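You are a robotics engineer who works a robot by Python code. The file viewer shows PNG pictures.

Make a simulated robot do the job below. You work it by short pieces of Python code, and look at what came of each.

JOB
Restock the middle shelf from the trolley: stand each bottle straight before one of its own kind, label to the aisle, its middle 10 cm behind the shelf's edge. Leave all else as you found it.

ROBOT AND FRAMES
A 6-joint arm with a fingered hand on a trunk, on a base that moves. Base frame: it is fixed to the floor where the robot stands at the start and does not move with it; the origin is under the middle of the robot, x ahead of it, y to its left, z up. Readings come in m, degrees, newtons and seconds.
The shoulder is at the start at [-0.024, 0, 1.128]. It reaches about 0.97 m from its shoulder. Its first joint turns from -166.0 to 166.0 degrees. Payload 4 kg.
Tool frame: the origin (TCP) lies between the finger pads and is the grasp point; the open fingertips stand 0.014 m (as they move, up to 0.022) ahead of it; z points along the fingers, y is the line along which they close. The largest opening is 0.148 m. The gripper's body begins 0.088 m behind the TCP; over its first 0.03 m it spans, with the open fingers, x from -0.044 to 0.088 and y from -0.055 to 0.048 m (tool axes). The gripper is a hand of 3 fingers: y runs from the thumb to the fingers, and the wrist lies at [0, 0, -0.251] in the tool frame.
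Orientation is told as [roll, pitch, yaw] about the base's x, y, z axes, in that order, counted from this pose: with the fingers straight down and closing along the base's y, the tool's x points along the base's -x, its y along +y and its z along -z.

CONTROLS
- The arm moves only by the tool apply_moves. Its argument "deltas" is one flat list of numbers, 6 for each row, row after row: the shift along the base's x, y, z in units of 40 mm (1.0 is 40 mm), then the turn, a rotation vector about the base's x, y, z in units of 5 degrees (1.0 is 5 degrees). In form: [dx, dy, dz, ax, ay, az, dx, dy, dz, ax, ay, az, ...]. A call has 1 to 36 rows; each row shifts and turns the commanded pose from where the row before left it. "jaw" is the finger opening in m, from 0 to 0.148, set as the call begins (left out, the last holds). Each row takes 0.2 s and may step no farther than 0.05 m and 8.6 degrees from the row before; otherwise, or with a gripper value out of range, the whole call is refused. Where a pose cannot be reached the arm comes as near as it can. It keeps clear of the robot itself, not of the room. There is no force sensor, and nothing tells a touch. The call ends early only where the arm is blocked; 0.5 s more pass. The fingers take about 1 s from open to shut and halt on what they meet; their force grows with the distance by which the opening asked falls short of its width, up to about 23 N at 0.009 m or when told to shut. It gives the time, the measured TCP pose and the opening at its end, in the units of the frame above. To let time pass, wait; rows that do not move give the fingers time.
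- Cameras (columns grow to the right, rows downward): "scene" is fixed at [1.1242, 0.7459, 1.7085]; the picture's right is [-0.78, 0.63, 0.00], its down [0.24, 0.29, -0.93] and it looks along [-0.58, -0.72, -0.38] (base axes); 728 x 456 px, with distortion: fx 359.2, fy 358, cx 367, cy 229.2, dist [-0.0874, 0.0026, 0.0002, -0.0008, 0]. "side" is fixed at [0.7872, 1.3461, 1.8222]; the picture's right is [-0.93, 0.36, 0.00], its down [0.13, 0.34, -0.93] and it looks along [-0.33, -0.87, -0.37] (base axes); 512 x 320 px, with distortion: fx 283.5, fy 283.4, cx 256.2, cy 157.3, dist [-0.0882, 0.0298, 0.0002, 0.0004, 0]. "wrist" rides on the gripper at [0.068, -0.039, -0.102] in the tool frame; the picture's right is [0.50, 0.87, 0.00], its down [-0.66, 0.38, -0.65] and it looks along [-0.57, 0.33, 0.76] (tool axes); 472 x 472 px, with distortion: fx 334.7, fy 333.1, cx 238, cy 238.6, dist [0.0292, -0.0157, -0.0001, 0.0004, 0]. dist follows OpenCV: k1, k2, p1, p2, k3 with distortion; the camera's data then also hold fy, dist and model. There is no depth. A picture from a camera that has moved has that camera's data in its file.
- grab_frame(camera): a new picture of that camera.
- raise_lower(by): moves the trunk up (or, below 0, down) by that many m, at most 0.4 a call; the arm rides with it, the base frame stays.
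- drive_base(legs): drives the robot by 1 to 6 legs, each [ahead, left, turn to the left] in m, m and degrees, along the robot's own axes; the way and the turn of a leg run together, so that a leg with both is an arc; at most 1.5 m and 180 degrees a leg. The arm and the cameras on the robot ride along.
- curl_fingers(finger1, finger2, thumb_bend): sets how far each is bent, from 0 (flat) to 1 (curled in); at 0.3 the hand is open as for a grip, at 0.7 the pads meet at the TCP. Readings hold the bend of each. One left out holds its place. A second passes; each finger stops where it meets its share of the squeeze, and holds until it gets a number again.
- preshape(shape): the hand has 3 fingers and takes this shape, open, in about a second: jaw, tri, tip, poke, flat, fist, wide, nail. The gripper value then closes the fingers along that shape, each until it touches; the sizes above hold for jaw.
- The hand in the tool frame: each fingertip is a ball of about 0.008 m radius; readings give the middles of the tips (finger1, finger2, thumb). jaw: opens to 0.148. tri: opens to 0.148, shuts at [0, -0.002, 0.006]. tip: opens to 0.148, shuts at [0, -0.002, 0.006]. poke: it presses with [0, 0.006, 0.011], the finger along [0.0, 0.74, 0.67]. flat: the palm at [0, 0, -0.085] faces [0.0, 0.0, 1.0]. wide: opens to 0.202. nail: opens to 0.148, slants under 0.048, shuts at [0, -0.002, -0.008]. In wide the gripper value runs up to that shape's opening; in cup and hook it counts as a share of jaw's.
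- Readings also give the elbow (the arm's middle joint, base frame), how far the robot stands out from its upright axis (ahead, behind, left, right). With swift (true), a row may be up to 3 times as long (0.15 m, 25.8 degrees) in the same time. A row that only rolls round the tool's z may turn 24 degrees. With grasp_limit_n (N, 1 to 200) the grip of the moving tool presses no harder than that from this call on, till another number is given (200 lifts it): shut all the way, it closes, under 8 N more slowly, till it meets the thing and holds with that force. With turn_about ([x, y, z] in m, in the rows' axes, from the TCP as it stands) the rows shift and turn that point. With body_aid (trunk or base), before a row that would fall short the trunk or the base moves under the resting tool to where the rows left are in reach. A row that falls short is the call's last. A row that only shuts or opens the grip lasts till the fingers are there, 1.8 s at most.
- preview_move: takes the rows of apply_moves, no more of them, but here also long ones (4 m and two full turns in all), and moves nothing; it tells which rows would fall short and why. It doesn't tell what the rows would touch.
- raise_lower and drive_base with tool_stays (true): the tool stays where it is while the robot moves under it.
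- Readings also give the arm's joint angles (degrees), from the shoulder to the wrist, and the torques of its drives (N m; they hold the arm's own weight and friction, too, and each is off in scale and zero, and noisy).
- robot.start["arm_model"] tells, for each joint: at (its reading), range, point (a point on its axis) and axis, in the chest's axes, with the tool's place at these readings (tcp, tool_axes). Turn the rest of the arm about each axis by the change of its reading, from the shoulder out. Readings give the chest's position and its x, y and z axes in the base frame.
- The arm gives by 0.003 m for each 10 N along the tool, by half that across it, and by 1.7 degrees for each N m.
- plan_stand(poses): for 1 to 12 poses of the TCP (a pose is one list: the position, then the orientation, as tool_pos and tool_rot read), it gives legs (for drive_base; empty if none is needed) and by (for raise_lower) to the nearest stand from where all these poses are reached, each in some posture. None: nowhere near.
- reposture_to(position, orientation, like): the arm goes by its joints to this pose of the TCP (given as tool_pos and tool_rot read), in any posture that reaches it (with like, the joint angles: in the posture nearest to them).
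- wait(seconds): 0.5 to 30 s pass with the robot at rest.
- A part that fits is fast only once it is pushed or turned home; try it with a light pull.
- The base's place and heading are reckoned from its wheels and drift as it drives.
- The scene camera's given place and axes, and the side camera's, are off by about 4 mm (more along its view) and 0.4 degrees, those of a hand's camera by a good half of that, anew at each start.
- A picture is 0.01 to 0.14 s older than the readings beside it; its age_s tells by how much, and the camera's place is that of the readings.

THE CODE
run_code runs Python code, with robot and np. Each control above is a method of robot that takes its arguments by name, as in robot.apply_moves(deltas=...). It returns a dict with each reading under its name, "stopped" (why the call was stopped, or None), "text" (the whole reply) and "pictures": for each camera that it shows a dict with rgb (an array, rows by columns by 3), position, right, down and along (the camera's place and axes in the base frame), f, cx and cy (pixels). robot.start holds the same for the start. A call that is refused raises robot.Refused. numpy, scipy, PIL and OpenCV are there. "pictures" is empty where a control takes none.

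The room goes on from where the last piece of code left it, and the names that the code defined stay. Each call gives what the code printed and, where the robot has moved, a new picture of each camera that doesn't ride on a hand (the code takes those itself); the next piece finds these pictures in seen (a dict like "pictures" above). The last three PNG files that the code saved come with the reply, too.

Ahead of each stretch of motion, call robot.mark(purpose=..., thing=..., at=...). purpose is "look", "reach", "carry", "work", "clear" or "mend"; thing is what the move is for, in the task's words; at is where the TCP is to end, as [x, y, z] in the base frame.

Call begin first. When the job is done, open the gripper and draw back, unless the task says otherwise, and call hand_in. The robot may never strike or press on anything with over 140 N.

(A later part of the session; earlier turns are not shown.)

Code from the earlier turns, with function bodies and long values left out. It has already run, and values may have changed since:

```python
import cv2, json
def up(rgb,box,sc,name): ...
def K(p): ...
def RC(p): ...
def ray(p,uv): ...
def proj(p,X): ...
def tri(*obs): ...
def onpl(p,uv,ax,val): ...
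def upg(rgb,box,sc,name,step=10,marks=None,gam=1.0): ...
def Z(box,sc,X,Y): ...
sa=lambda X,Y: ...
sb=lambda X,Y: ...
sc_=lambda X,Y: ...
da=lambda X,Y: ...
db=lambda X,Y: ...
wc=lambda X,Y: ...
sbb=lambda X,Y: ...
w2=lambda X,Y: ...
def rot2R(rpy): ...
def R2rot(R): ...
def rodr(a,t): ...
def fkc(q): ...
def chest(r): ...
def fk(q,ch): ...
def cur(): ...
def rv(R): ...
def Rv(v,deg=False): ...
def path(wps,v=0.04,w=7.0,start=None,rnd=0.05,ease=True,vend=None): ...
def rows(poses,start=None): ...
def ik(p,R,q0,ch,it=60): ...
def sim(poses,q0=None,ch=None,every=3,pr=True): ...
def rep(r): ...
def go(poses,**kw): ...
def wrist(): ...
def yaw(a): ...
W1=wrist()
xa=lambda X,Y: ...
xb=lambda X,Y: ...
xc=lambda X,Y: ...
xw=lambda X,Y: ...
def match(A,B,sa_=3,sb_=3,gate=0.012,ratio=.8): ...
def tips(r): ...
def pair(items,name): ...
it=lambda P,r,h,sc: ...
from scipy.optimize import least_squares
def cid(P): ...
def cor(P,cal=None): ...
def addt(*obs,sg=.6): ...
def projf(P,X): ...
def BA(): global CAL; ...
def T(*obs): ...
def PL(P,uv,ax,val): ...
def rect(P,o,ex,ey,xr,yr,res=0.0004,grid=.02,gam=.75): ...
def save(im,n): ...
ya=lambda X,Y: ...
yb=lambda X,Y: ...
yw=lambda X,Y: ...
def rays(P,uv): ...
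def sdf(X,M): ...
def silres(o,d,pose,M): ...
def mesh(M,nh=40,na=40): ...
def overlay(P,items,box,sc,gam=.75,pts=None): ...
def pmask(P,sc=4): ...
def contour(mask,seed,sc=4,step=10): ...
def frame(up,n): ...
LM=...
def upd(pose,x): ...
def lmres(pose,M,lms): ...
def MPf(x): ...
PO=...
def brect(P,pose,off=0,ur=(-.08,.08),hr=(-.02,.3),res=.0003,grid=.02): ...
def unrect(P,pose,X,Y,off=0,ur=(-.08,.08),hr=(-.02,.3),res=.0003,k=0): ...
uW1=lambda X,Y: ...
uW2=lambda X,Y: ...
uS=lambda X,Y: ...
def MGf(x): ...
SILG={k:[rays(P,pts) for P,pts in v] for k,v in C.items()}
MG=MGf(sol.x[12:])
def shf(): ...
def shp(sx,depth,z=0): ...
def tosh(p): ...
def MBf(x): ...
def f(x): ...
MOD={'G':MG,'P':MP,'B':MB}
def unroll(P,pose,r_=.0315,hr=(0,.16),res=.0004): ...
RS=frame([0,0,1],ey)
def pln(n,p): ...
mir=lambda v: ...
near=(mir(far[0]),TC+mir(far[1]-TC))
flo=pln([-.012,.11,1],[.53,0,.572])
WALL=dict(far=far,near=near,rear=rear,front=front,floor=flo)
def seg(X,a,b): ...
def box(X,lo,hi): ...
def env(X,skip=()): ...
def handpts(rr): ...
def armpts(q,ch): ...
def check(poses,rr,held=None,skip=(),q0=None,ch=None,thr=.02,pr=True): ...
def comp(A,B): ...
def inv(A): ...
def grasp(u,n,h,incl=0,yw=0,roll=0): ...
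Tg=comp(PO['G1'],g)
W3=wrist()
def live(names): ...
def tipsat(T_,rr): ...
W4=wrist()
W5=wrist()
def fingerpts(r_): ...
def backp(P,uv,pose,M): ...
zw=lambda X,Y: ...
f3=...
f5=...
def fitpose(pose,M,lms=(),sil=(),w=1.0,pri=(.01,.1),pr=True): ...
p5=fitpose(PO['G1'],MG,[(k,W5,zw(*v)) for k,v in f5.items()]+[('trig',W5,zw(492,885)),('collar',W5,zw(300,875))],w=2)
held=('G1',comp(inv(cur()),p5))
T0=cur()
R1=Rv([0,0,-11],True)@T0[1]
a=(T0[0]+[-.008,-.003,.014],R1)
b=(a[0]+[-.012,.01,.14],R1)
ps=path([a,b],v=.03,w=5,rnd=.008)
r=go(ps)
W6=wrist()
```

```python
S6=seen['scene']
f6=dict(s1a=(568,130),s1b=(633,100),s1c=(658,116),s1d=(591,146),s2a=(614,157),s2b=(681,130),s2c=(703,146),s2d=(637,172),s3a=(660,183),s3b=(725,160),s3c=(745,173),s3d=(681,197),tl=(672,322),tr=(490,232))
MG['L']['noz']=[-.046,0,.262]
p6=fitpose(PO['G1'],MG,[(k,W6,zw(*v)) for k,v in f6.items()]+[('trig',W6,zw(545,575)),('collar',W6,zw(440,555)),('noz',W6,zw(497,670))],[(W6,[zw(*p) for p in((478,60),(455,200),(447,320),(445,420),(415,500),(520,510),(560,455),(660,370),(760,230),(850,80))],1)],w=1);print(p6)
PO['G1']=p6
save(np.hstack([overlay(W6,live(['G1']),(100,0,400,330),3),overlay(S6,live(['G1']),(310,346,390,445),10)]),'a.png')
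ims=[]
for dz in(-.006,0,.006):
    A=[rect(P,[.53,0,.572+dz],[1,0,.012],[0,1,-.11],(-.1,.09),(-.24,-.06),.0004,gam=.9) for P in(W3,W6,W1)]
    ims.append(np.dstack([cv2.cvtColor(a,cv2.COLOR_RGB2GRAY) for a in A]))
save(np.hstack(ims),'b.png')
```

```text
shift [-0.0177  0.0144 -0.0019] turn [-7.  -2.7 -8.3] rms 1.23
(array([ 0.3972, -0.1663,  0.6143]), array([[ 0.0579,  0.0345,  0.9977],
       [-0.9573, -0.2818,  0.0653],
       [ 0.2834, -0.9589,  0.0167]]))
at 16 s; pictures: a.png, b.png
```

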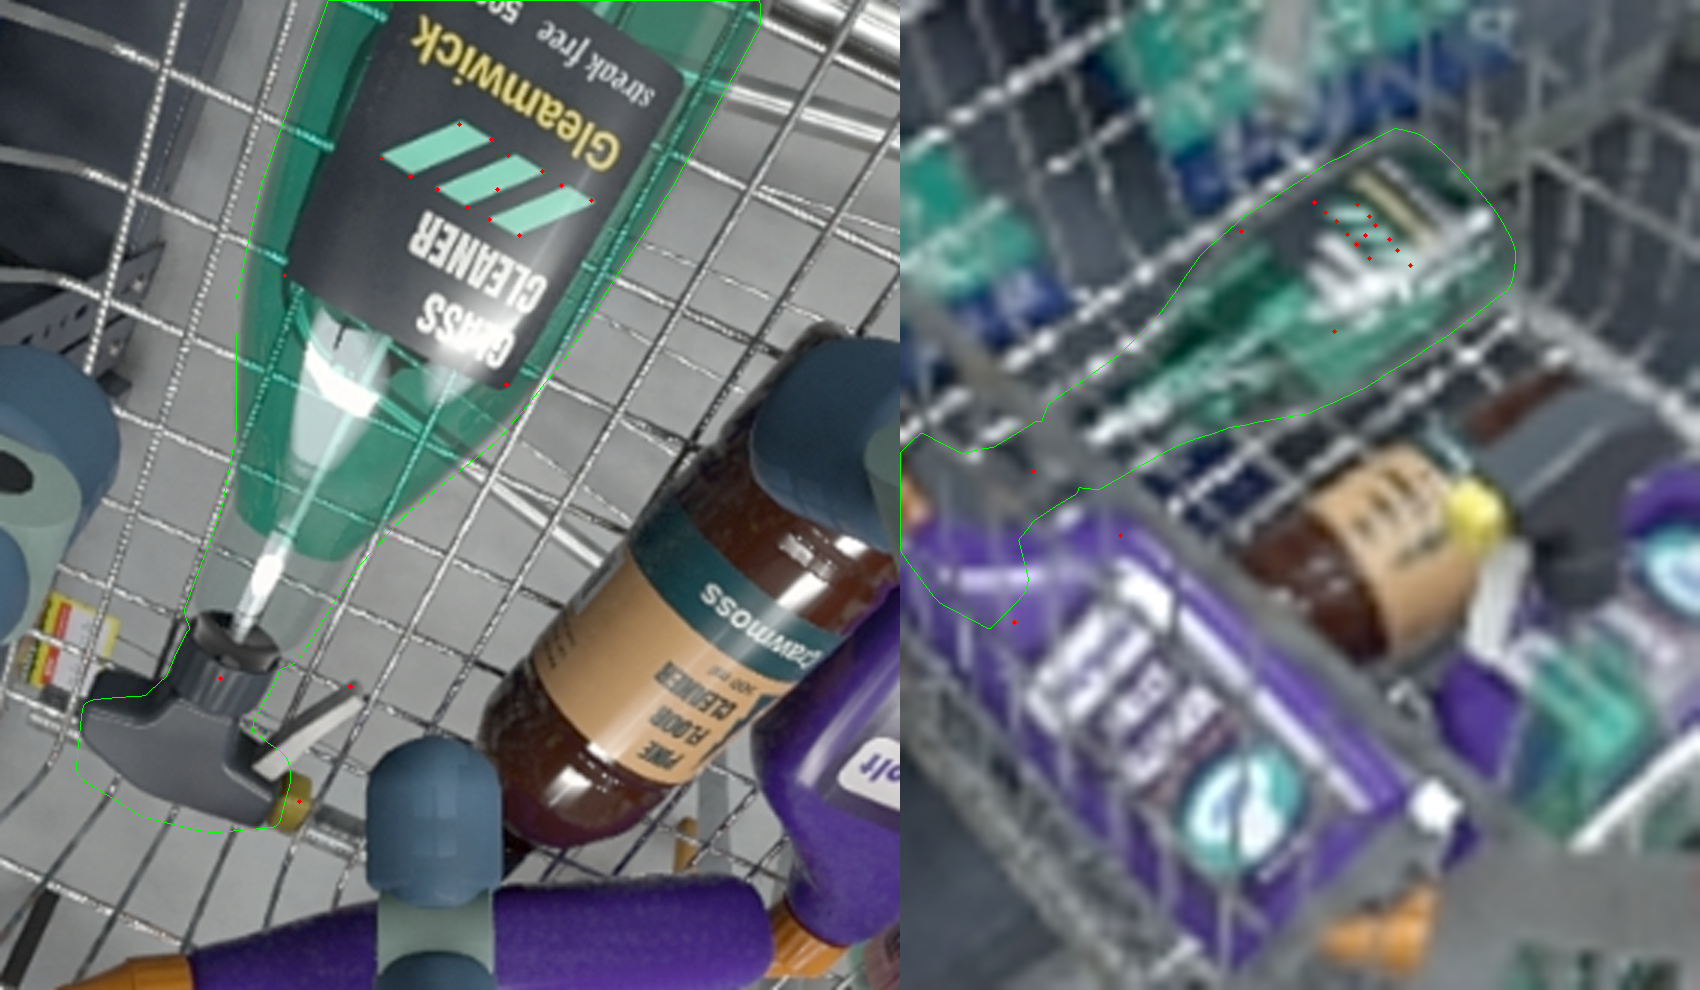

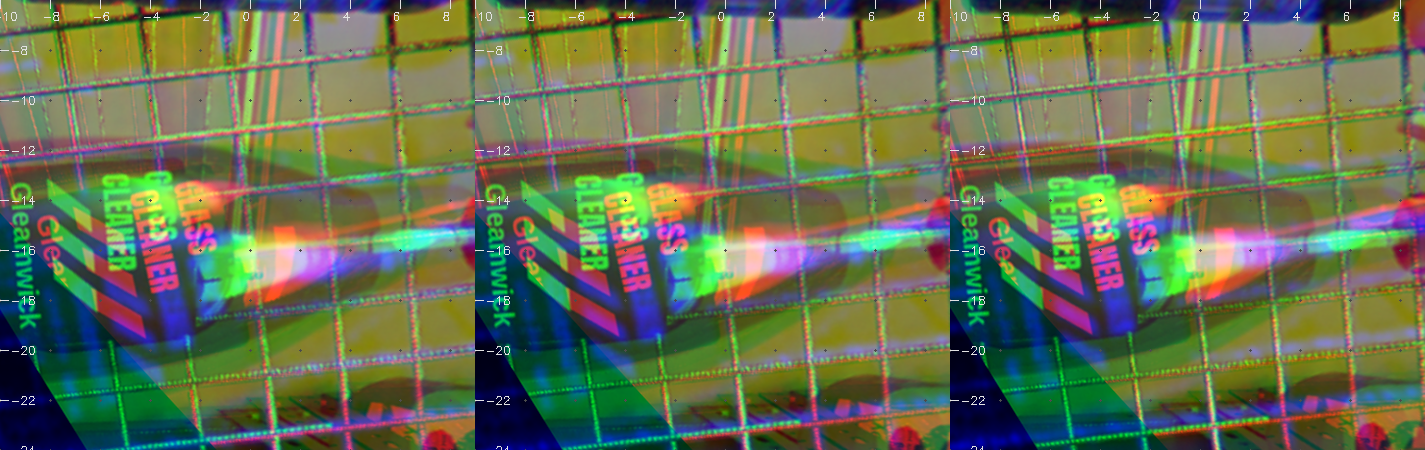

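```python
upg(S6['rgb'],(320,350,385,400),18,'a.png',step=5,gam=.8)
save(np.hstack([rect(P,[0,0,.569-.0064],[1,0,.012],[0,1,-.11],(.32,.5),(-.27,.02),.0004,gam=.8) for P in(W6,W1,S6)]),'b.png')
V=mesh(MG).reshape(-1,3)@PO['G1'][1].T+PO['G1'][0];print({k:round(v.min(),4) for k,v in env(V,('G1',)).items() if v.min()<.05})
for y in(-.23,-.16,0,.13):
    n,p=WALL['near'];z=.572-.11*y;print(y,p[0]-(n[1]*(y-p[1])+n[2]*(z-p[2]))/n[0])
```

```text
{'far': np.float64(0.0302), 'near': np.float64(0.0197), 'front': np.float64(0.0398), 'floor': np.float64(-0.002), 'P2': np.float64(0.0332), 'B1': np.float64(0.046)}
-0.23 0.3854771916393786
-0.16 0.36936892469058236
0 0.3325500288076195
0.13 0.3026346759027122
at 16 s; pictures: a.png, b.png
```

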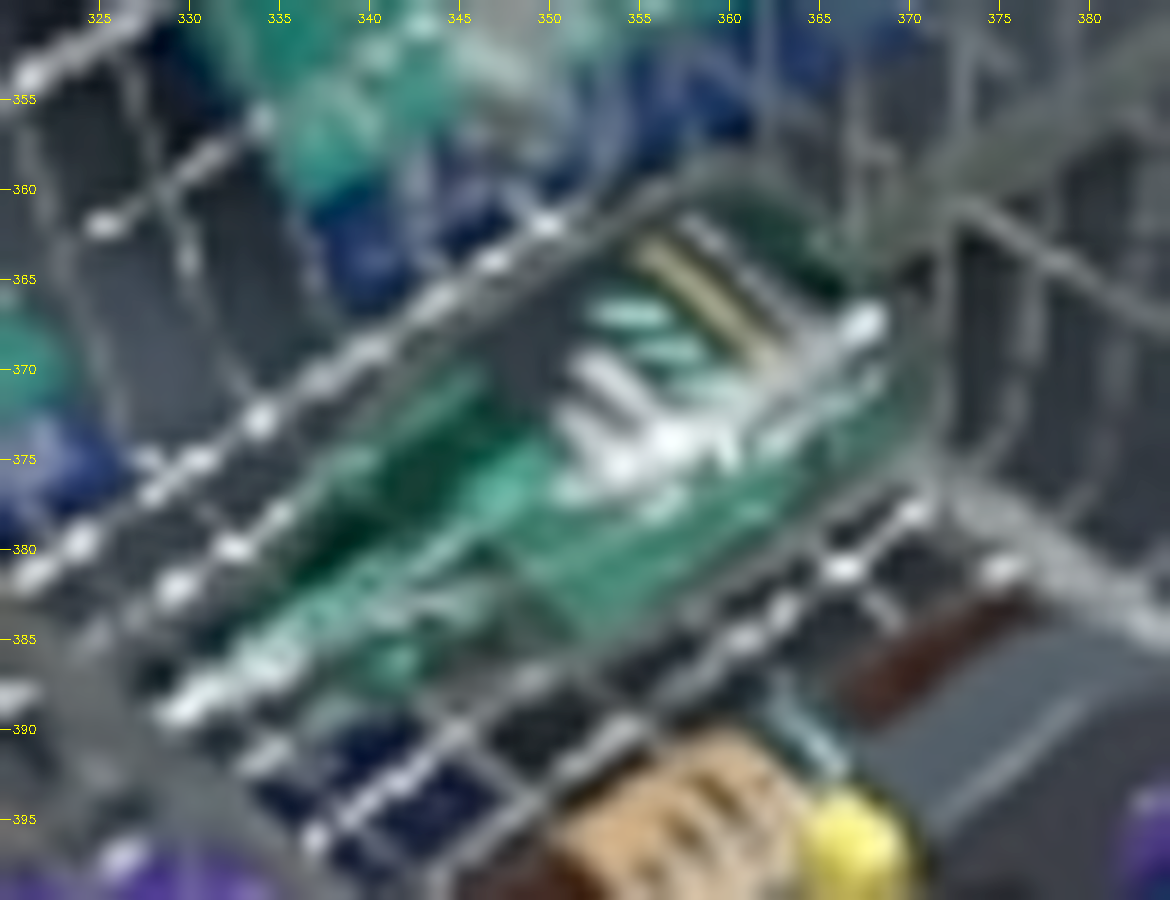

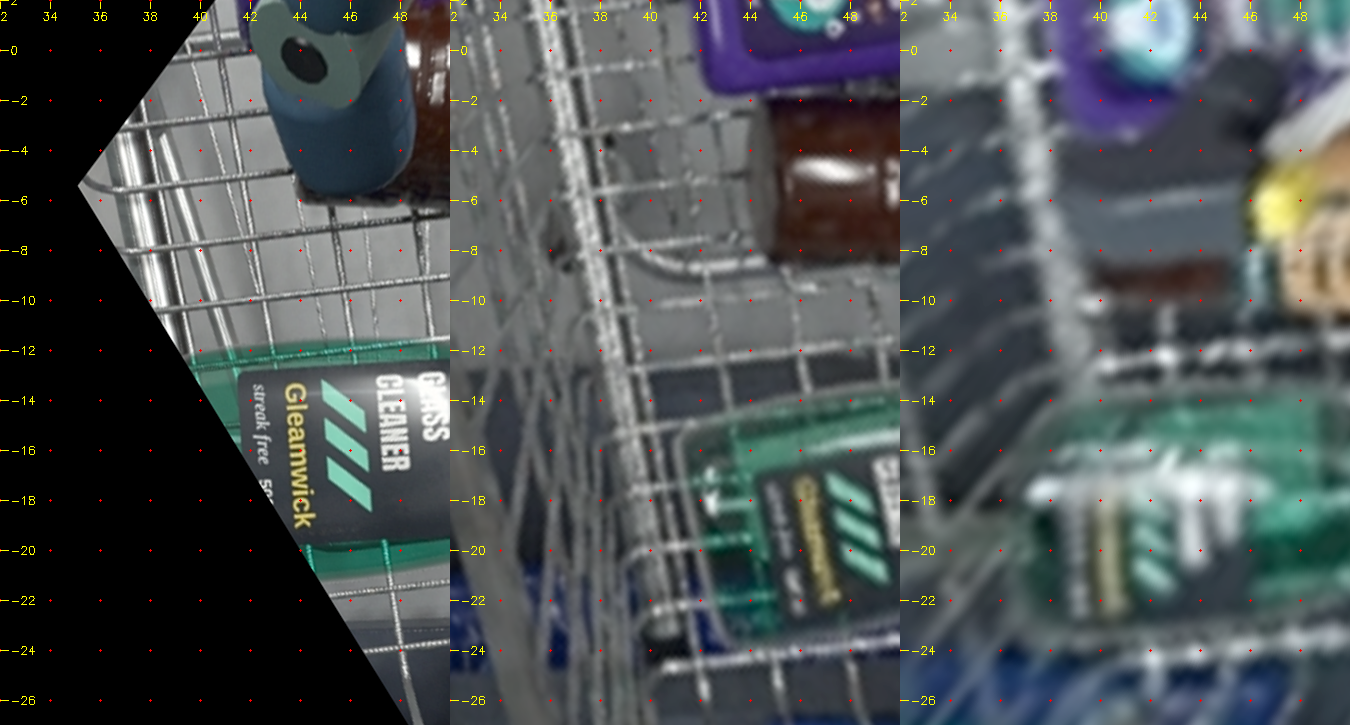

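```python
za=lambda X,Y:Z((320,350),18,X,Y)
for i in '123': MG['L']['s'+i]=np.mean([MG['L']['s'+i+c] for c in 'abcd'],0)
lm=[(k,W6,zw(*v)) for k,v in f6.items()]+[('trig',W6,zw(545,575)),('collar',W6,zw(440,555)),('noz',W6,zw(497,670))]+[('s1',S6,za(630,314)),('s2',S6,za(670,350))]*3
sl_=[(W6,[zw(*p) for p in((478,60),(455,200),(447,320),(445,420),(415,500),(520,510),(560,455),(660,370),(760,230),(850,80))],1),(S6,[za(*p) for p in((720,150),(800,175),(900,270),(935,370),(900,460),(750,550),(600,640),(600,240),(450,345),(330,460))],1)]
p6=fitpose(PO['G1'],MG,lm,sl_);print(p6);PO['G1']=p6
save(np.hstack([overlay(W6,live(['G1']),(100,0,400,330),3),overlay(S6,live(['G1']),(310,346,390,445),10)]),'a.png')
WALL['near']=(near[0],near[1]+[.008,0,0]);WALL['floor']=(flo[0],flo[1]-[0,0,.002])
for h,u,n in((.1,-.02,-.003),(.095,-.02,-.003)):
    g=grasp(u,n,h,0);Tg=comp(PO['G1'],g);print(Tg[0],R2rot(Tg[1]))
    _=check(path([(Tg[0]-Tg[1][:,2]*.07,Tg[1]),Tg],v=.01),.082)
```

```text
shift [-0.0007  0.0008 -0.    ] turn [-0.2  0.1 -0.2] rms 1.83
(array([ 0.3965, -0.1656,  0.6142]), array([[ 0.0553,  0.0318,  0.998 ],
       [-0.9563, -0.2858,  0.0621],
       [ 0.2872, -0.9577,  0.0146]]))
[ 0.4953 -0.1411  0.6071] [-16.6944  -0.8379   3.5587]
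19 rows; ik err 0.0001 max dq [0. 1. 1. 3. 1. 3.] end q [  7.  71.  84. -49.  20. -54.] min [  6.  49.  84. -49.  20. -86.] max [ 10.  71.  95. -18.  31. -54.]
  f0-floor -4mm@18; f1-floor -3mm@18; f0-G1 8mm@18; f1-B1 9mm@14; f2-G1 10mm@18; f2-front 16mm@18; f2-floor 19mm@18
[ 0.4903 -0.1414  0.607 ] [-16.6944  -0.8379   3.5587]
19 rows; ik err 0.0001 max dq [0. 1. 1. 3. 1. 3.] end q [  7.  71.  85. -51.  20. -52.] min [  6.  49.  85. -51.  20. -86.] max [ 10.  71.  95. -18.  31. -52.]
  f0-floor -4mm@18; f1-floor -3mm@18; f0-G1 8mm@18; f2-G1 9mm@18; f1-B1 10mm@14; f2-front 16mm@18; f2-floor 19mm@18
at 16 s; pictures: a.png
```

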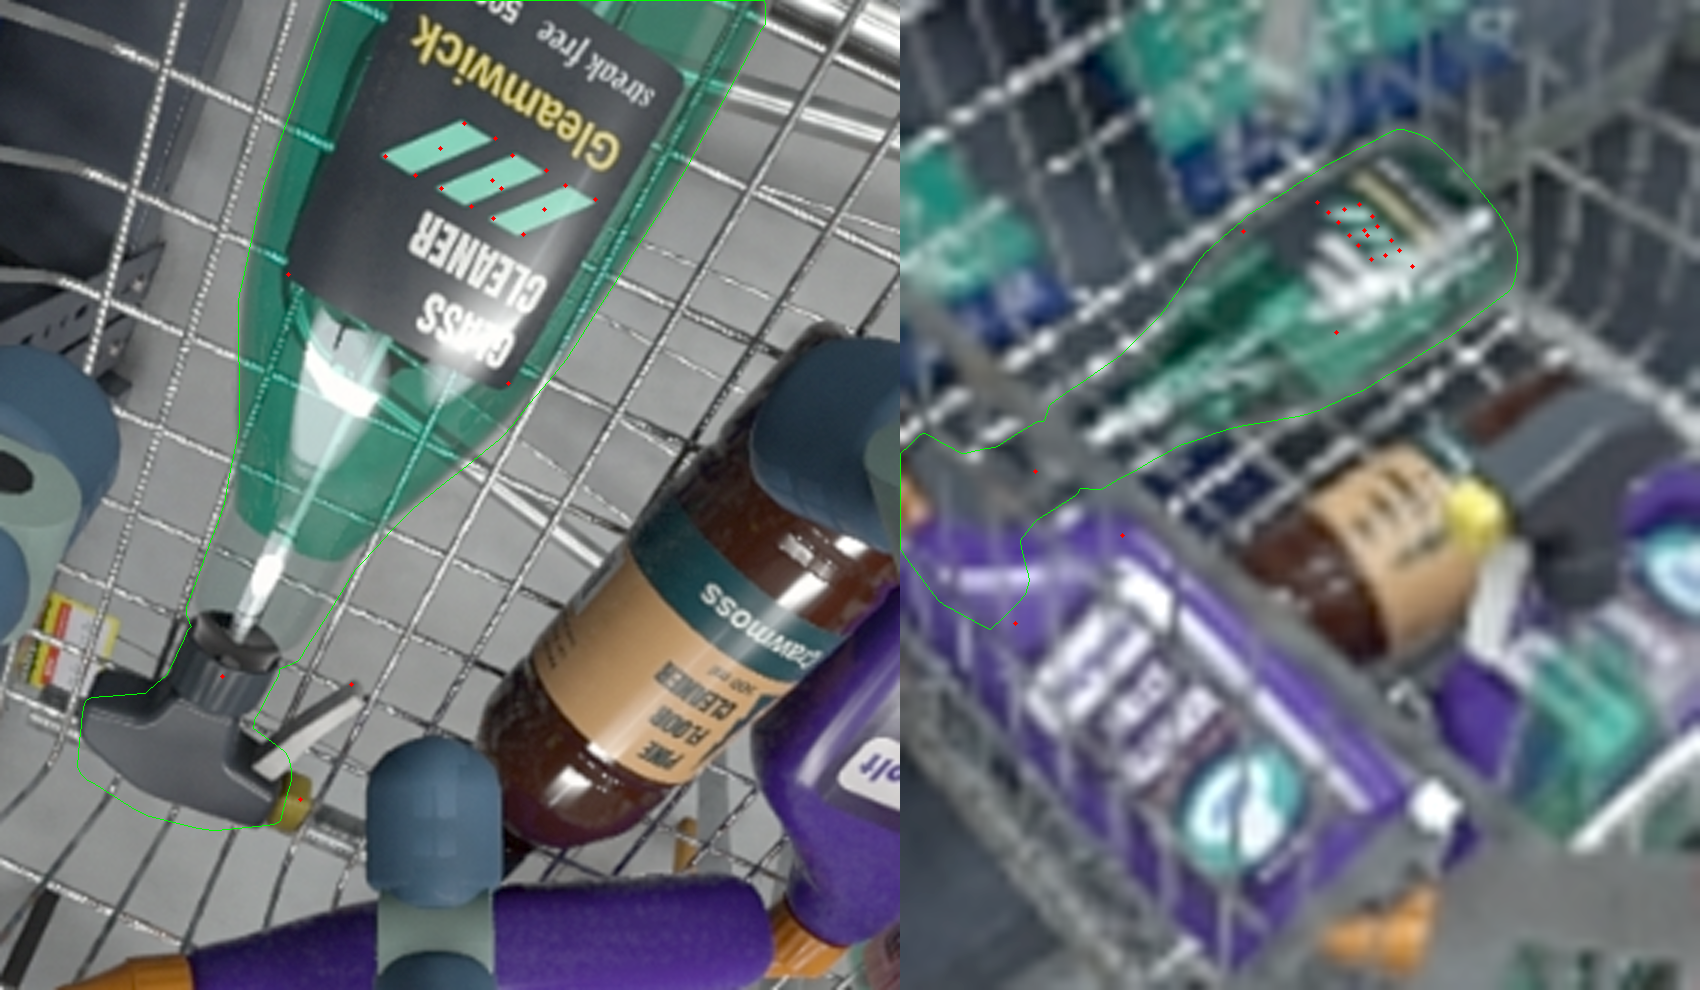

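```python
def place(sx,g,dz=0,dep=.1,yw=0): return comp((shp(sx,dep,dz),Rv([0,0,yw],True)@RS),g)
for roll,u in((-60,.021),(120,-.021)):
    g=grasp(u,0,.083,0,0,roll);B=(PO['G1'][0],Rv(PO['G1'][1][:,2]*np.radians(6))@PO['G1'][1])
    Tg=comp(B,g);print(roll,Tg[0],R2rot(Tg[1]),Tg[1][:,2])
    ps=path([(Tg[0]-Tg[1][:,2]*.06,Tg[1]),Tg],v=.01);qs,_=check(ps,.082)
    g2_=comp(inv(PO['G1']),Tg);held=('G1',inv(g2_))
    up=(Tg[0]+[0,.015,.2],Tg[1]);pp=place(.555,g2_,.014,-.06)
    mid=(np.array([.5,-.16,1.03]),Rv(.6*rv(pp[1]@up[1].T))@up[1])
    ps=path([up,mid,pp,place(.555,g2_,.012),place(.555,g2_,0)],start=Tg,rnd=.02);qs,_=check(ps,.06,held,q0=qs[-1])
```

```text
-60 [ 0.4806 -0.181   0.6194] [-6.1253  8.8228 63.0073] [ 0.0259 -0.1843 -0.9825]
18 rows; ik err 0.0001 max dq [0. 1. 1. 1. 1. 5.] end q [  14.   69.   86.  -31.   16. -138.] min [  10.   49.   86.  -31.   16. -139.] max [ 14.  69.  95. -17.  31. -89.]
  f1-floor 6mm@17; f1-G1 8mm@17; f0-near 10mm@17; f0-G1 10mm@17; f2-front 12mm@17; f0-floor 14mm@17; f2-floor 16mm@17; f0-front 17mm@17; f1-B1 18mm@15
27 rows; ik err 0.0001 max dq [ 4.  5.  5. 15.  6. 20.] end q [  22.   45.   89. -112.   70.   -5.] min [  -4.   23.   88. -112.   16. -149.] max [ 22.  66. 120. -20.  81.  -4.]
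  held-shelf 0mm@26; held-tag 6mm@22; held-P2 9mm@2; held-near 13mm@0; held-floor 18mm@0
120 [ 0.4781 -0.1398  0.6116] [   6.1253   -8.8228 -116.9927] [ 0.0259 -0.1843 -0.9825]
24 rows; ik err 0.0001 max dq [0. 1. 1. 2. 1. 9.] end q [ 10.  69.  88. -36.  15.  51.] min [  9.  49.  88. -36.  15. -83.] max [ 10.  69.  96. -17.  31.  51.]
  f2-floor 5mm@23; f0-floor 6mm@23; f1-G1 7mm@23; f2-G1 10mm@23; f0-B1 11mm@21; f1-floor 15mm@23; f1-front 16mm@23
27 rows; ik err 0.0001 max dq [ 4.  5.  6. 14.  6. 19.] end q [  20.   49.   79. -109.   69.  169.] min [  -4.   23.   79. -109.   16.   39.] max [ 20.  66. 120. -23.  81. 170.]
  held-shelf 0mm@26; held-tag 6mm@22; held-P2 9mm@2; held-near 13mm@0; held-floor 18mm@0
at 16 s; pictures: none, as the robot has not moved
```

```python
g=grasp(.021,-.005,.083,0,0,-60);B=(PO['G1'][0],Rv(PO['G1'][1][:,2]*np.radians(6))@PO['G1'][1]);Tg=comp(B,g)
ps=path([(Tg[0]-Tg[1][:,2]*.06,Tg[1]),Tg],v=.025,w=8,rnd=.02,vend=4);qs,_=check(ps,.082)
robot.mark(purpose='mend',thing='glass cleaner spray bottle that slipped back in the trolley',at=Tg[0].tolist())
r=go(ps,jaw=.148);print(r['joint torques'])
W7=wrist();save(overlay(W7,live(['G1']),(0,0,472,472),2.5),'a.png')
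```

```text
13 rows; ik err 0.0001 max dq [1. 3. 3. 2. 2. 6.] end q [  14.   70.   85.  -31.   16. -138.] min [  10.   49.   85.  -31.   16. -139.] max [ 14.  70.  95. -17.  30. -89.]
  f1-floor 1mm@12; f1-G1 7mm@12; f2-front 9mm@12; f0-near 9mm@12; f0-floor 9mm@12; f0-G1 10mm@12; f2-floor 11mm@12; f0-front 14mm@12; f1-B1 18mm@10
{'stopped': None, 'clock': 19.4, 'tool_pos': [0.4831, -0.1809, 0.6148], 'tool_rot': [-5.7, 8.9, 63.1], 'finger_gap': 0.1479, 'bend': [0.3, 0.3, 0.3], 'joint angles': [14.3, 69.7, 0.0, 84.4, -28.5, 16.9, -140.5]}
err [0.0024 0.001  0.0004] [0.12 0.41 0.03]
[0.67, -22.73, -0.51, -3.01, -0.09, -0.04, 0.06]
at 19 s; pictures: scene, side, a.png
```

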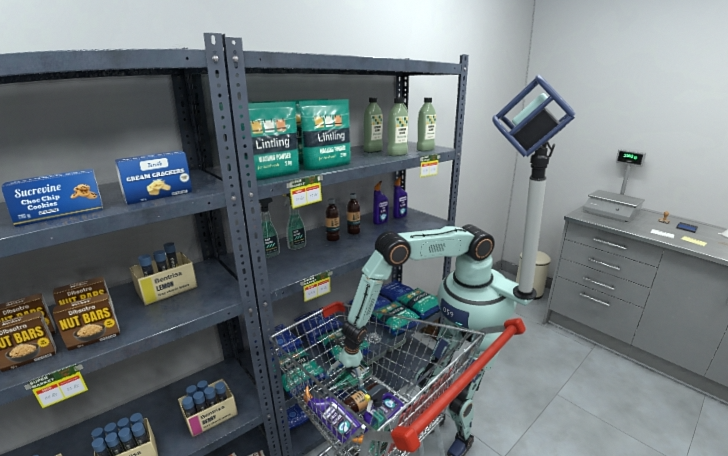

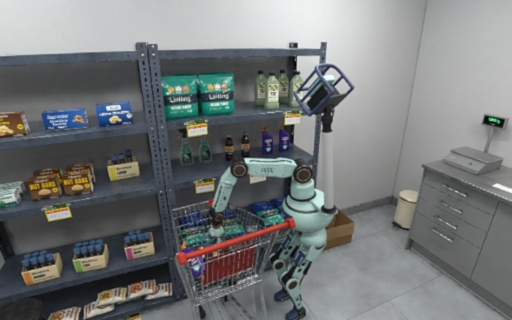

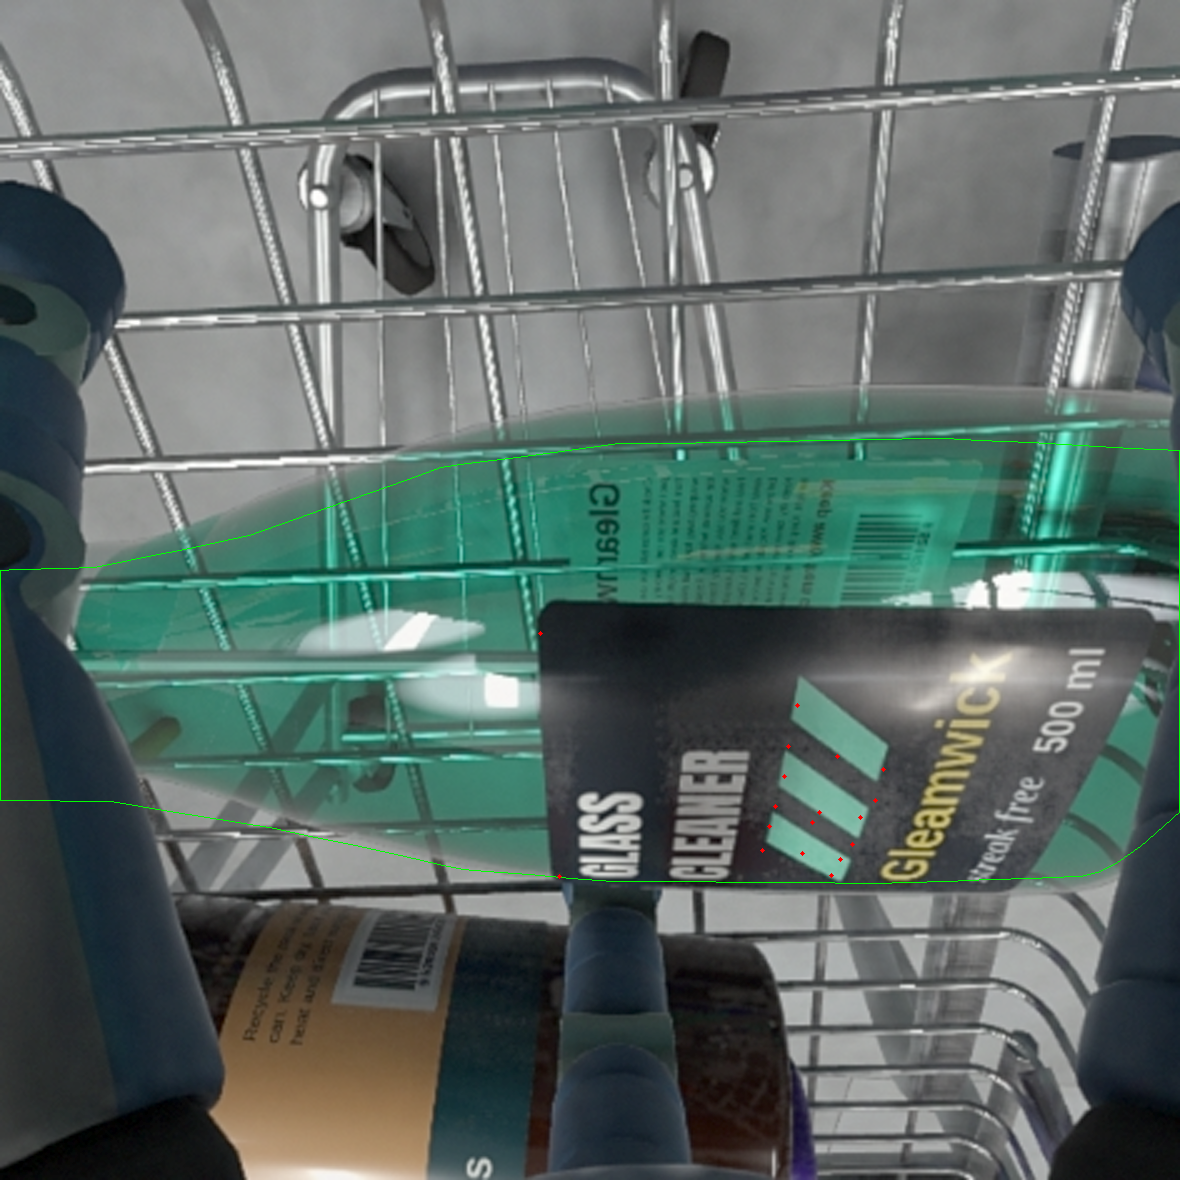

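```python
r=rep(robot.curl_fingers(finger1=.7,finger2=.7,thumb_bend=.7));print(r['fingertips'],r['joint torques'])
W8=wrist();save(overlay(W8,live(['G1']),(0,0,472,472),2.5),'a.png')
```

```text
{'stopped': None, 'clock': 20.6, 'tool_pos': [0.4831, -0.181, 0.6145], 'tool_rot': [-5.7, 8.9, 63.1], 'finger_gap': 0.0553, 'bend': [0.48, 0.37, 0.65], 'joint angles': [14.3, 69.7, 0.0, 84.4, -28.5, 16.9, -140.5]}
[[0.0406, 0.0237, 0.012], [-0.0584, 0.0366, 0.0089], [0.0003, -0.0326, 0.014]] [0.58, -22.54, -0.45, -3.1, -0.08, 0.24, 0.08]
at 21 s; pictures: scene, side, a.png
```

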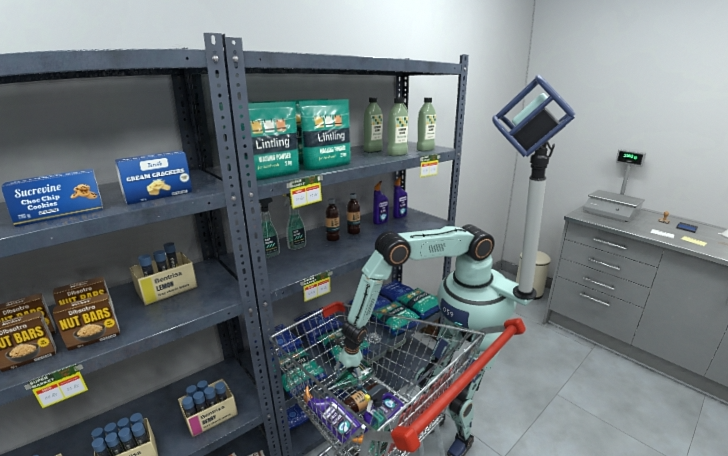

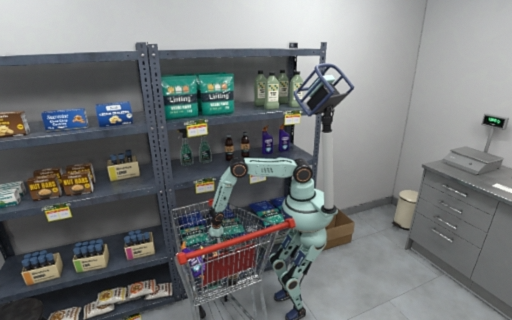

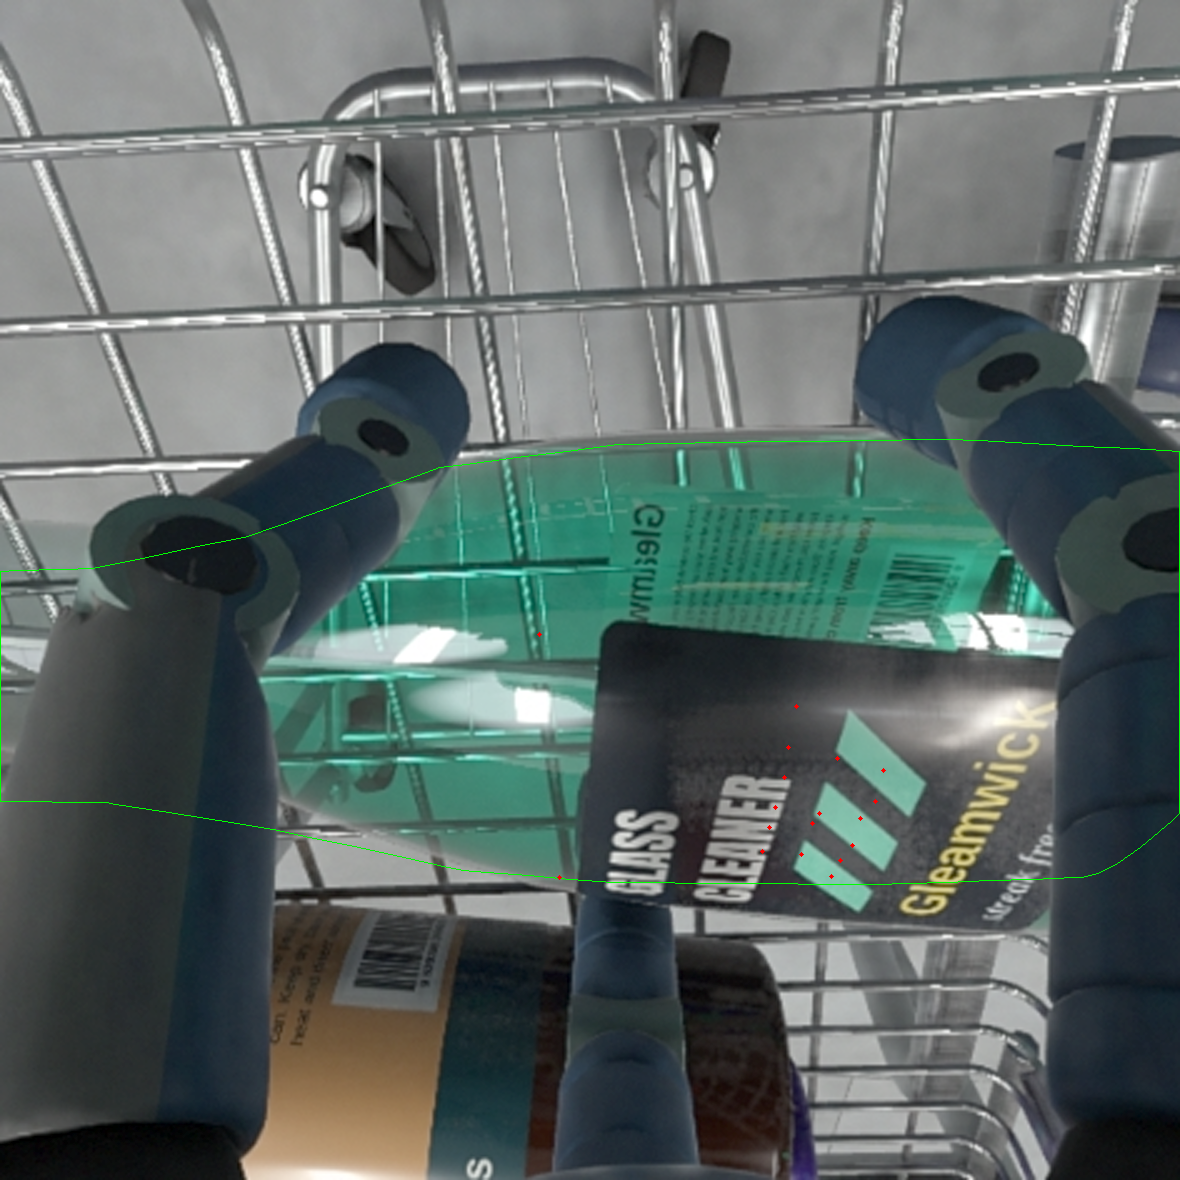

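```python
T0=cur();a=(T0[0]+[.002,.008,.05],T0[1])
ps=path([a],v=.012)
robot.mark(purpose='carry',thing='glass cleaner spray bottle',at=shp(.555,.1,.083).tolist())
r=go(ps);print(r['fingertips'],r['joint torques'])
W9=wrist();upg(W9['rgb'],(0,0,472,472),2.5,'a.png',step=0,gam=.75)
```

```text
{'stopped': None, 'clock': 22.4, 'tool_pos': [0.4861, -0.1723, 0.6647], 'tool_rot': [-6.1, 9.0, 63.0], 'finger_gap': 0.0439, 'bend': [0.51, 0.34, 0.67], 'joint angles': [13.6, 62.5, 0.0, 90.2, -27.7, 18.1, -140.7]}
err [0.001  0.0007 0.0002] [-0.27 -0.31 -0.04]
[[0.032, 0.0239, 0.0107], [-0.0627, 0.0409, 0.0064], [0.0006, -0.0243, 0.0122]] [0.71, -25.29, -0.31, -4.2, -0.1, 0.13, 0.03]
at 22 s; pictures: scene, side, a.png
```

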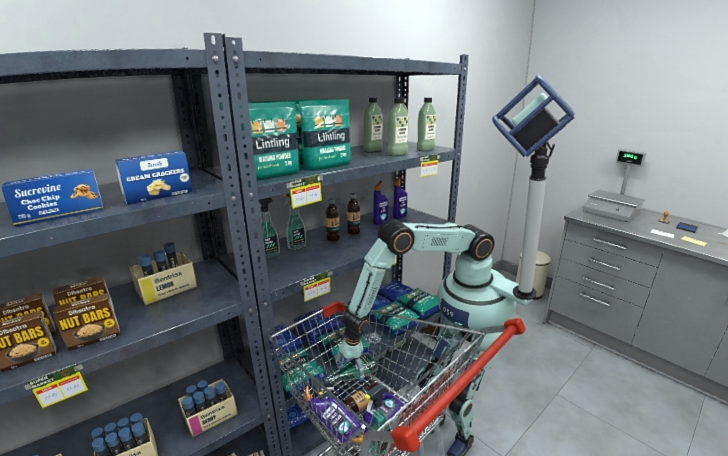

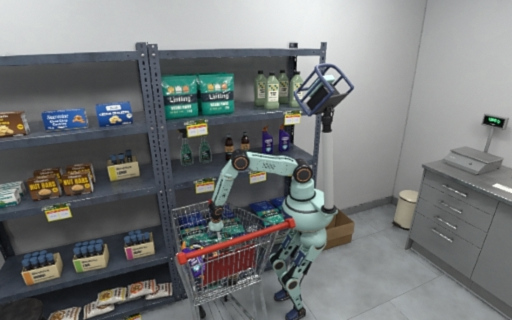

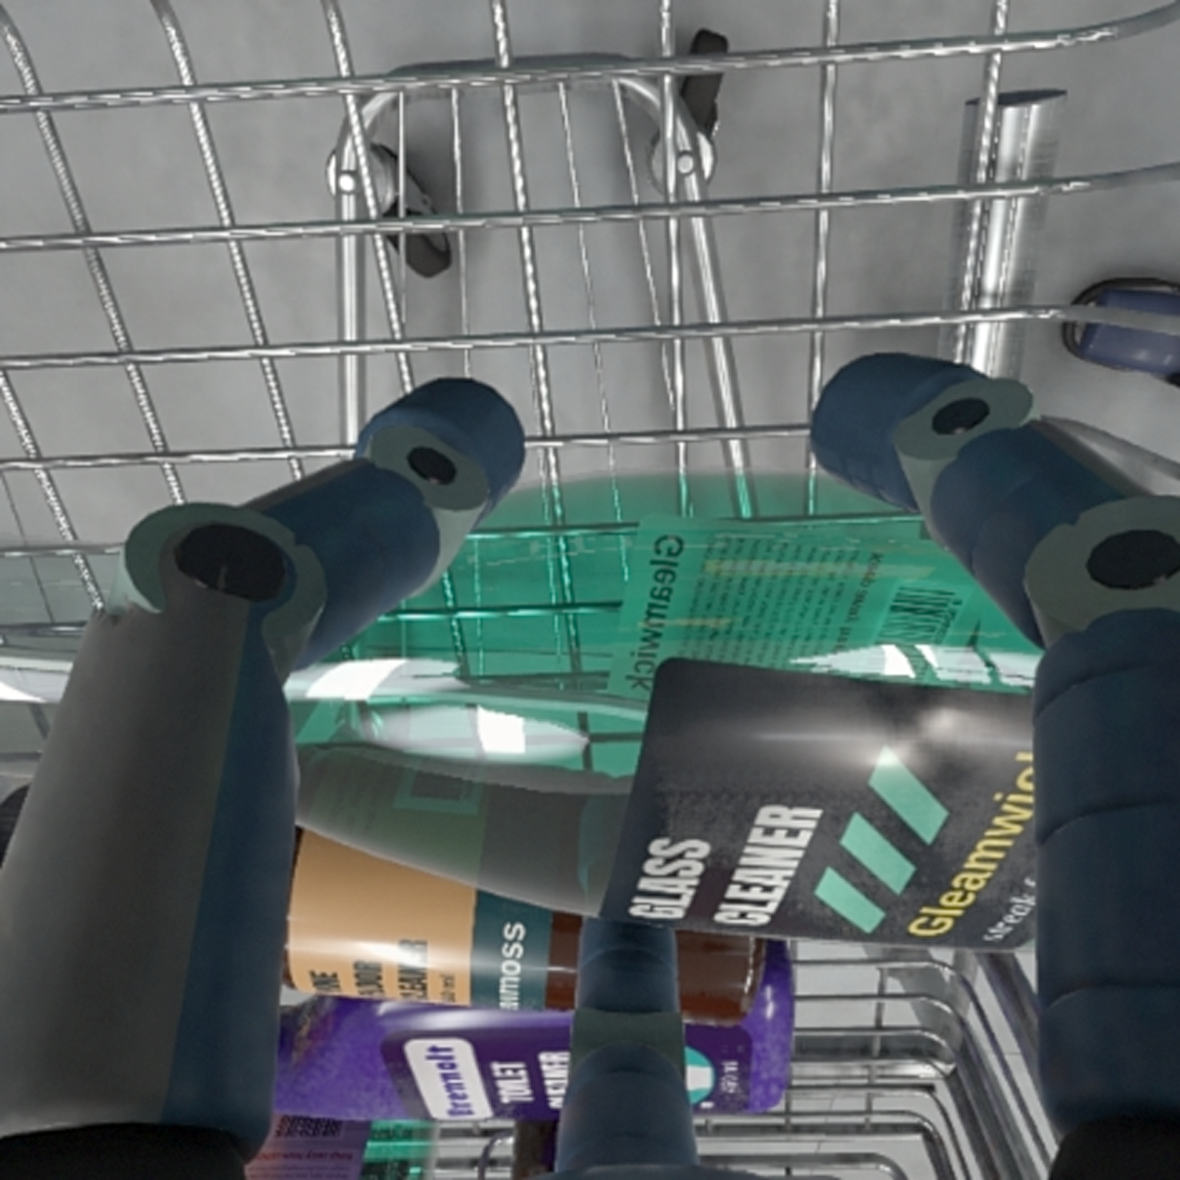

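```python
S9=seen['scene']
f7=dict(s1a=(800,675),s1b=(888,745),s1c=(879,782),s1d=(791,717),s2a=(786,751),s2b=(868,807),s2c=(858,839),s2d=(779,786),s3a=(772,811),s3b=(851,856),s3c=(841,879),s3d=(765,839),tr=(544,604))
f9=dict(s1a=(886,749),s1b=(948,814),s1c=(930,845),s1d=(868,785),s2a=(856,814),s2b=(914,867),s2c=(898,894),s2d=(840,844),s3a=(829,868),s3b=(885,912),s3c=(870,932),s3d=(814,893),tr=(664,661))
LK=list(f3.keys())
sil1=[rays(P,pts) for P,pts in [(W3,[zw(*p) for p in((440,15),(408,110),(392,220),(392,320),(378,420),(350,500),(440,540),(490,490),(580,420),(680,345),(770,240),(850,120),(910,20))])]]+SILG['G1']
sil2=[rays(P,pts) for P,pts,_ in sl_]+[rays(W7,[zw(*p) for p in((110,545),(200,522),(300,482),(400,445),(500,415),(650,394),(800,385),(950,384),(1100,388),(150,778),(250,805),(400,852),(520,877),(700,886),(900,892),(1060,892))])]
pA=(np.array([.4149,-.1807,.6162]),frame([.9779,.2086,-.0133],[-.0202,.1579,.9873]));pB=PO['G1']
lA=[(k,W3,zw(*v)) for k,v in f3.items()]+LM['G1']+[('trig',W3,zw(505,603)),('collar',W3,zw(380,575)),('noz',W3,zw(452,707))]
lA=[('s2' if k=='stripe' else k,P,uv) for k,P,uv in lA]
lB=lm+[(k,W7,zw(*v)) for k,v in f7.items()]
L0={k:np.array(MG['L'][k]) for k in LK}
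def MGx(x):
    M=MGf(np.r_[x[:6],.057]);M['L']['trig']=[x[6],0,x[7]];M['L']['noz']=[x[8],0,x[9]]
    for i,k in enumerate(LK):
        u,h=L0[k][0]+x[10+2*i],L0[k][2]+x[11+2*i];a,b,e=[np.interp(h,M['h'],M[c]) for c in 'abe'];M['L'][k]=np.array([u,-b*max(1-abs(u/a)**e,1e-3)**(1/e),h])
    for i in '123': M['L']['s'+i]=np.mean([M['L']['s'+i+c] for c in 'abcd'],0)
    return M
def f(x):
    M=MGx(x[18:]);A=upd(pA,x[:6]);B=upd(pB,x[6:12]);G=upd(PO['G2'],x[12:18])
    o=[silres(O,d,A,M) for O,d in sil1]+[silres(O,d,B,M) for O,d in sil2]+[silres(O,d,G,M)*.6 for O,d in SILG['G2']]+[lmres(A,M,lA),lmres(B,M,lB),lmres(G,M,LM['G2'])]
    return np.concatenate(o)*1000
x0=np.r_[np.zeros(18),.044,.024,2.5,.0383,.027,.02,-.04,.208,-.046,.262,np.zeros(2*len(LK))]
xs=np.full(len(x0),.001);xs[20]=.2
sol=least_squares(f,x0,loss='soft_l1',f_scale=1,x_scale=xs,max_nfev=40);print(sol.x[18:28],np.sqrt((sol.fun**2).mean()))
MG=MOD['G']=MGx(sol.x[18:]);pA=upd(pA,sol.x[:6]);pB=upd(pB,sol.x[6:12]);PO['G2']=upd(PO['G2'],sol.x[12:18]);print(pA,pB,PO['G2'],sep='\n')
p9=fitpose((pB[0]+[-.008,.015,.05],pB[1]),MG,[(k,W9,zw(*v)) for k,v in f9.items()],[(W9,[zw(*p) for p in((550,482),(650,472),(780,472),(310,828),(400,865),(500,898),(700,932),(850,942),(980,950),(40,560))],1)],w=2)
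g1h=comp(inv(p9),cur());print('tool in bottle',g1h);print('tips in bottle',np.array(r['fingertips'])@g1h[1].T+g1h[0])
save(np.hstack([overlay(W7,[(pB,MG)],(0,100,472,400),1.7),overlay(W9,[(p9,MG)],(0,100,472,400),1.7)]),'a.png');save(overlay(S9,[(p9,MG)],(300,330,400,410),10),'b.png')
```

```text
[ 0.0445  0.024   2.7352  0.0392  0.0275  0.0208 -0.0428  0.2109 -0.0441  0.2685] 1.5056926566685132
(array([ 0.4145, -0.1831,  0.6137]), array([[ 0.2134, -0.0171,  0.9768],
       [-0.9768, -0.0237,  0.2129],
       [ 0.0195, -0.9996, -0.0218]]))
(array([ 0.3947, -0.1689,  0.6141]), array([[ 0.0762, -0.0044,  0.9971],
       [-0.9874, -0.1394,  0.0749],
       [ 0.1386, -0.9902, -0.015 ]]))
(array([0.5761, 0.1342, 0.5635]), array([[-0.9988,  0.0477,  0.0057],
       [-0.0479, -0.9974, -0.0538],
       [ 0.0032, -0.054 ,  0.9985]]))
shift [-0.0034  0.0137 -0.0053] turn [ 1.7 -3.5 -7.4] rms 0.48
tool in bottle (array([0.0263, 0.0018, 0.1046]), array([[ 0.9174, -0.3909,  0.0753],
       [-0.0737,  0.0194,  0.9971],
       [-0.3912, -0.9202, -0.011 ]]))
tips in bottle [[ 0.0471  0.0106  0.07  ]
 [-0.0467  0.0136  0.0914]
 [ 0.0372  0.0135  0.1266]]
at 22 s; pictures: a.png, b.png
```

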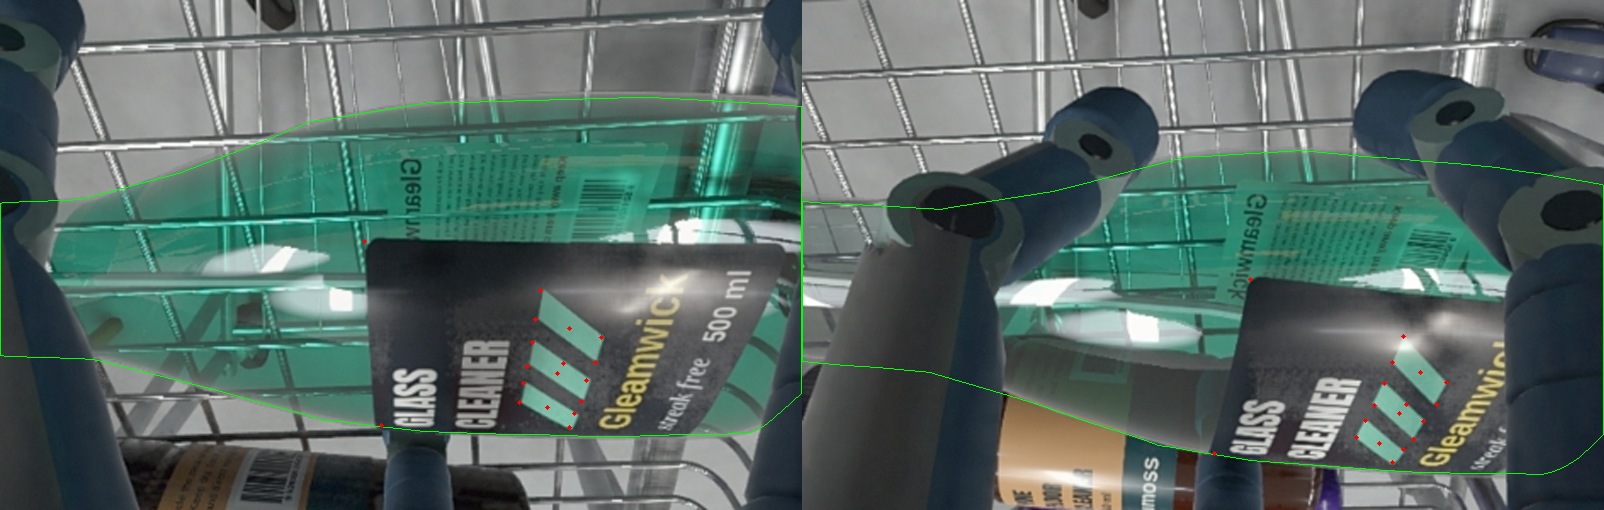

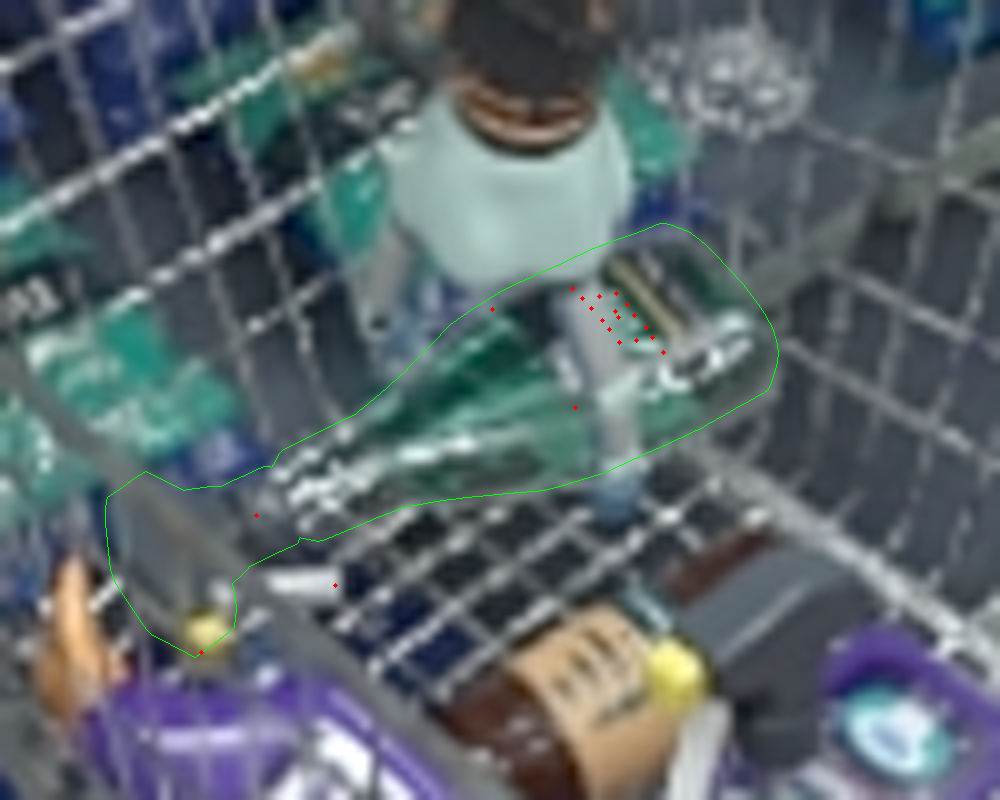

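```python
held=('G1',inv(g1h));T0=cur()
up=(T0[0]+[.008,.015,.15],T0[1]);pp=place(.555,g1h,.02,-.065)
mid=(np.array([.505,-.18,1.02]),Rv(.6*rv(pp[1]@up[1].T))@up[1])
ps=path([up,mid,pp],v=.035,w=6.5,rnd=.05);qs,_=check(ps,[.04,.075,.025],held)
print(robot.preview_move(deltas=rows(ps))['text'])
r=go(ps);print(r['fingertips'],r['joint torques'])
W10=wrist();pe=comp(cur(),held[1]);save(overlay(W10,[(pe,MG)]+live(['g1','g2']),(0,0,472,472),2.5),'a.png')
```

```text
23 rows; ik err 0.0000 max dq [ 2.  5.  4. 12.  5. 16.] end q [  5.  39.  91. -91.  88. -20.] min [  -3.   28.   91.  -91.   19. -147.] max [ 13.  60. 114. -21.  88. -20.]
  held-near 6mm@0
every row is in reach
fingertips at the last pose, as now bent (base frame): [[0.505, -0.305, 1.095], [0.599, -0.305, 1.117], [0.515, -0.307, 1.153]]
{'stopped': None, 'clock': 27.6, 'tool_pos': [0.5247, -0.2947, 1.1283], 'tool_rot': [-88.9, -22.7, -2.5], 'finger_gap': 0.0386, 'bend': [0.52, 0.33, 0.68], 'joint angles': [4.6, 38.5, 0.0, 91.1, -90.8, 87.1, -20.3]}
err [-0.0015 -0.0008 -0.0023] [0.39 0.31 0.25]
[[0.0314, 0.0234, 0.0106], [-0.0625, 0.0433, 0.0075], [0.0, -0.0212, 0.0114]] [0.44, -24.38, -0.61, -7.98, -1.8, 1.91, 0.24]
at 28 s; pictures: scene, side, a.png
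```

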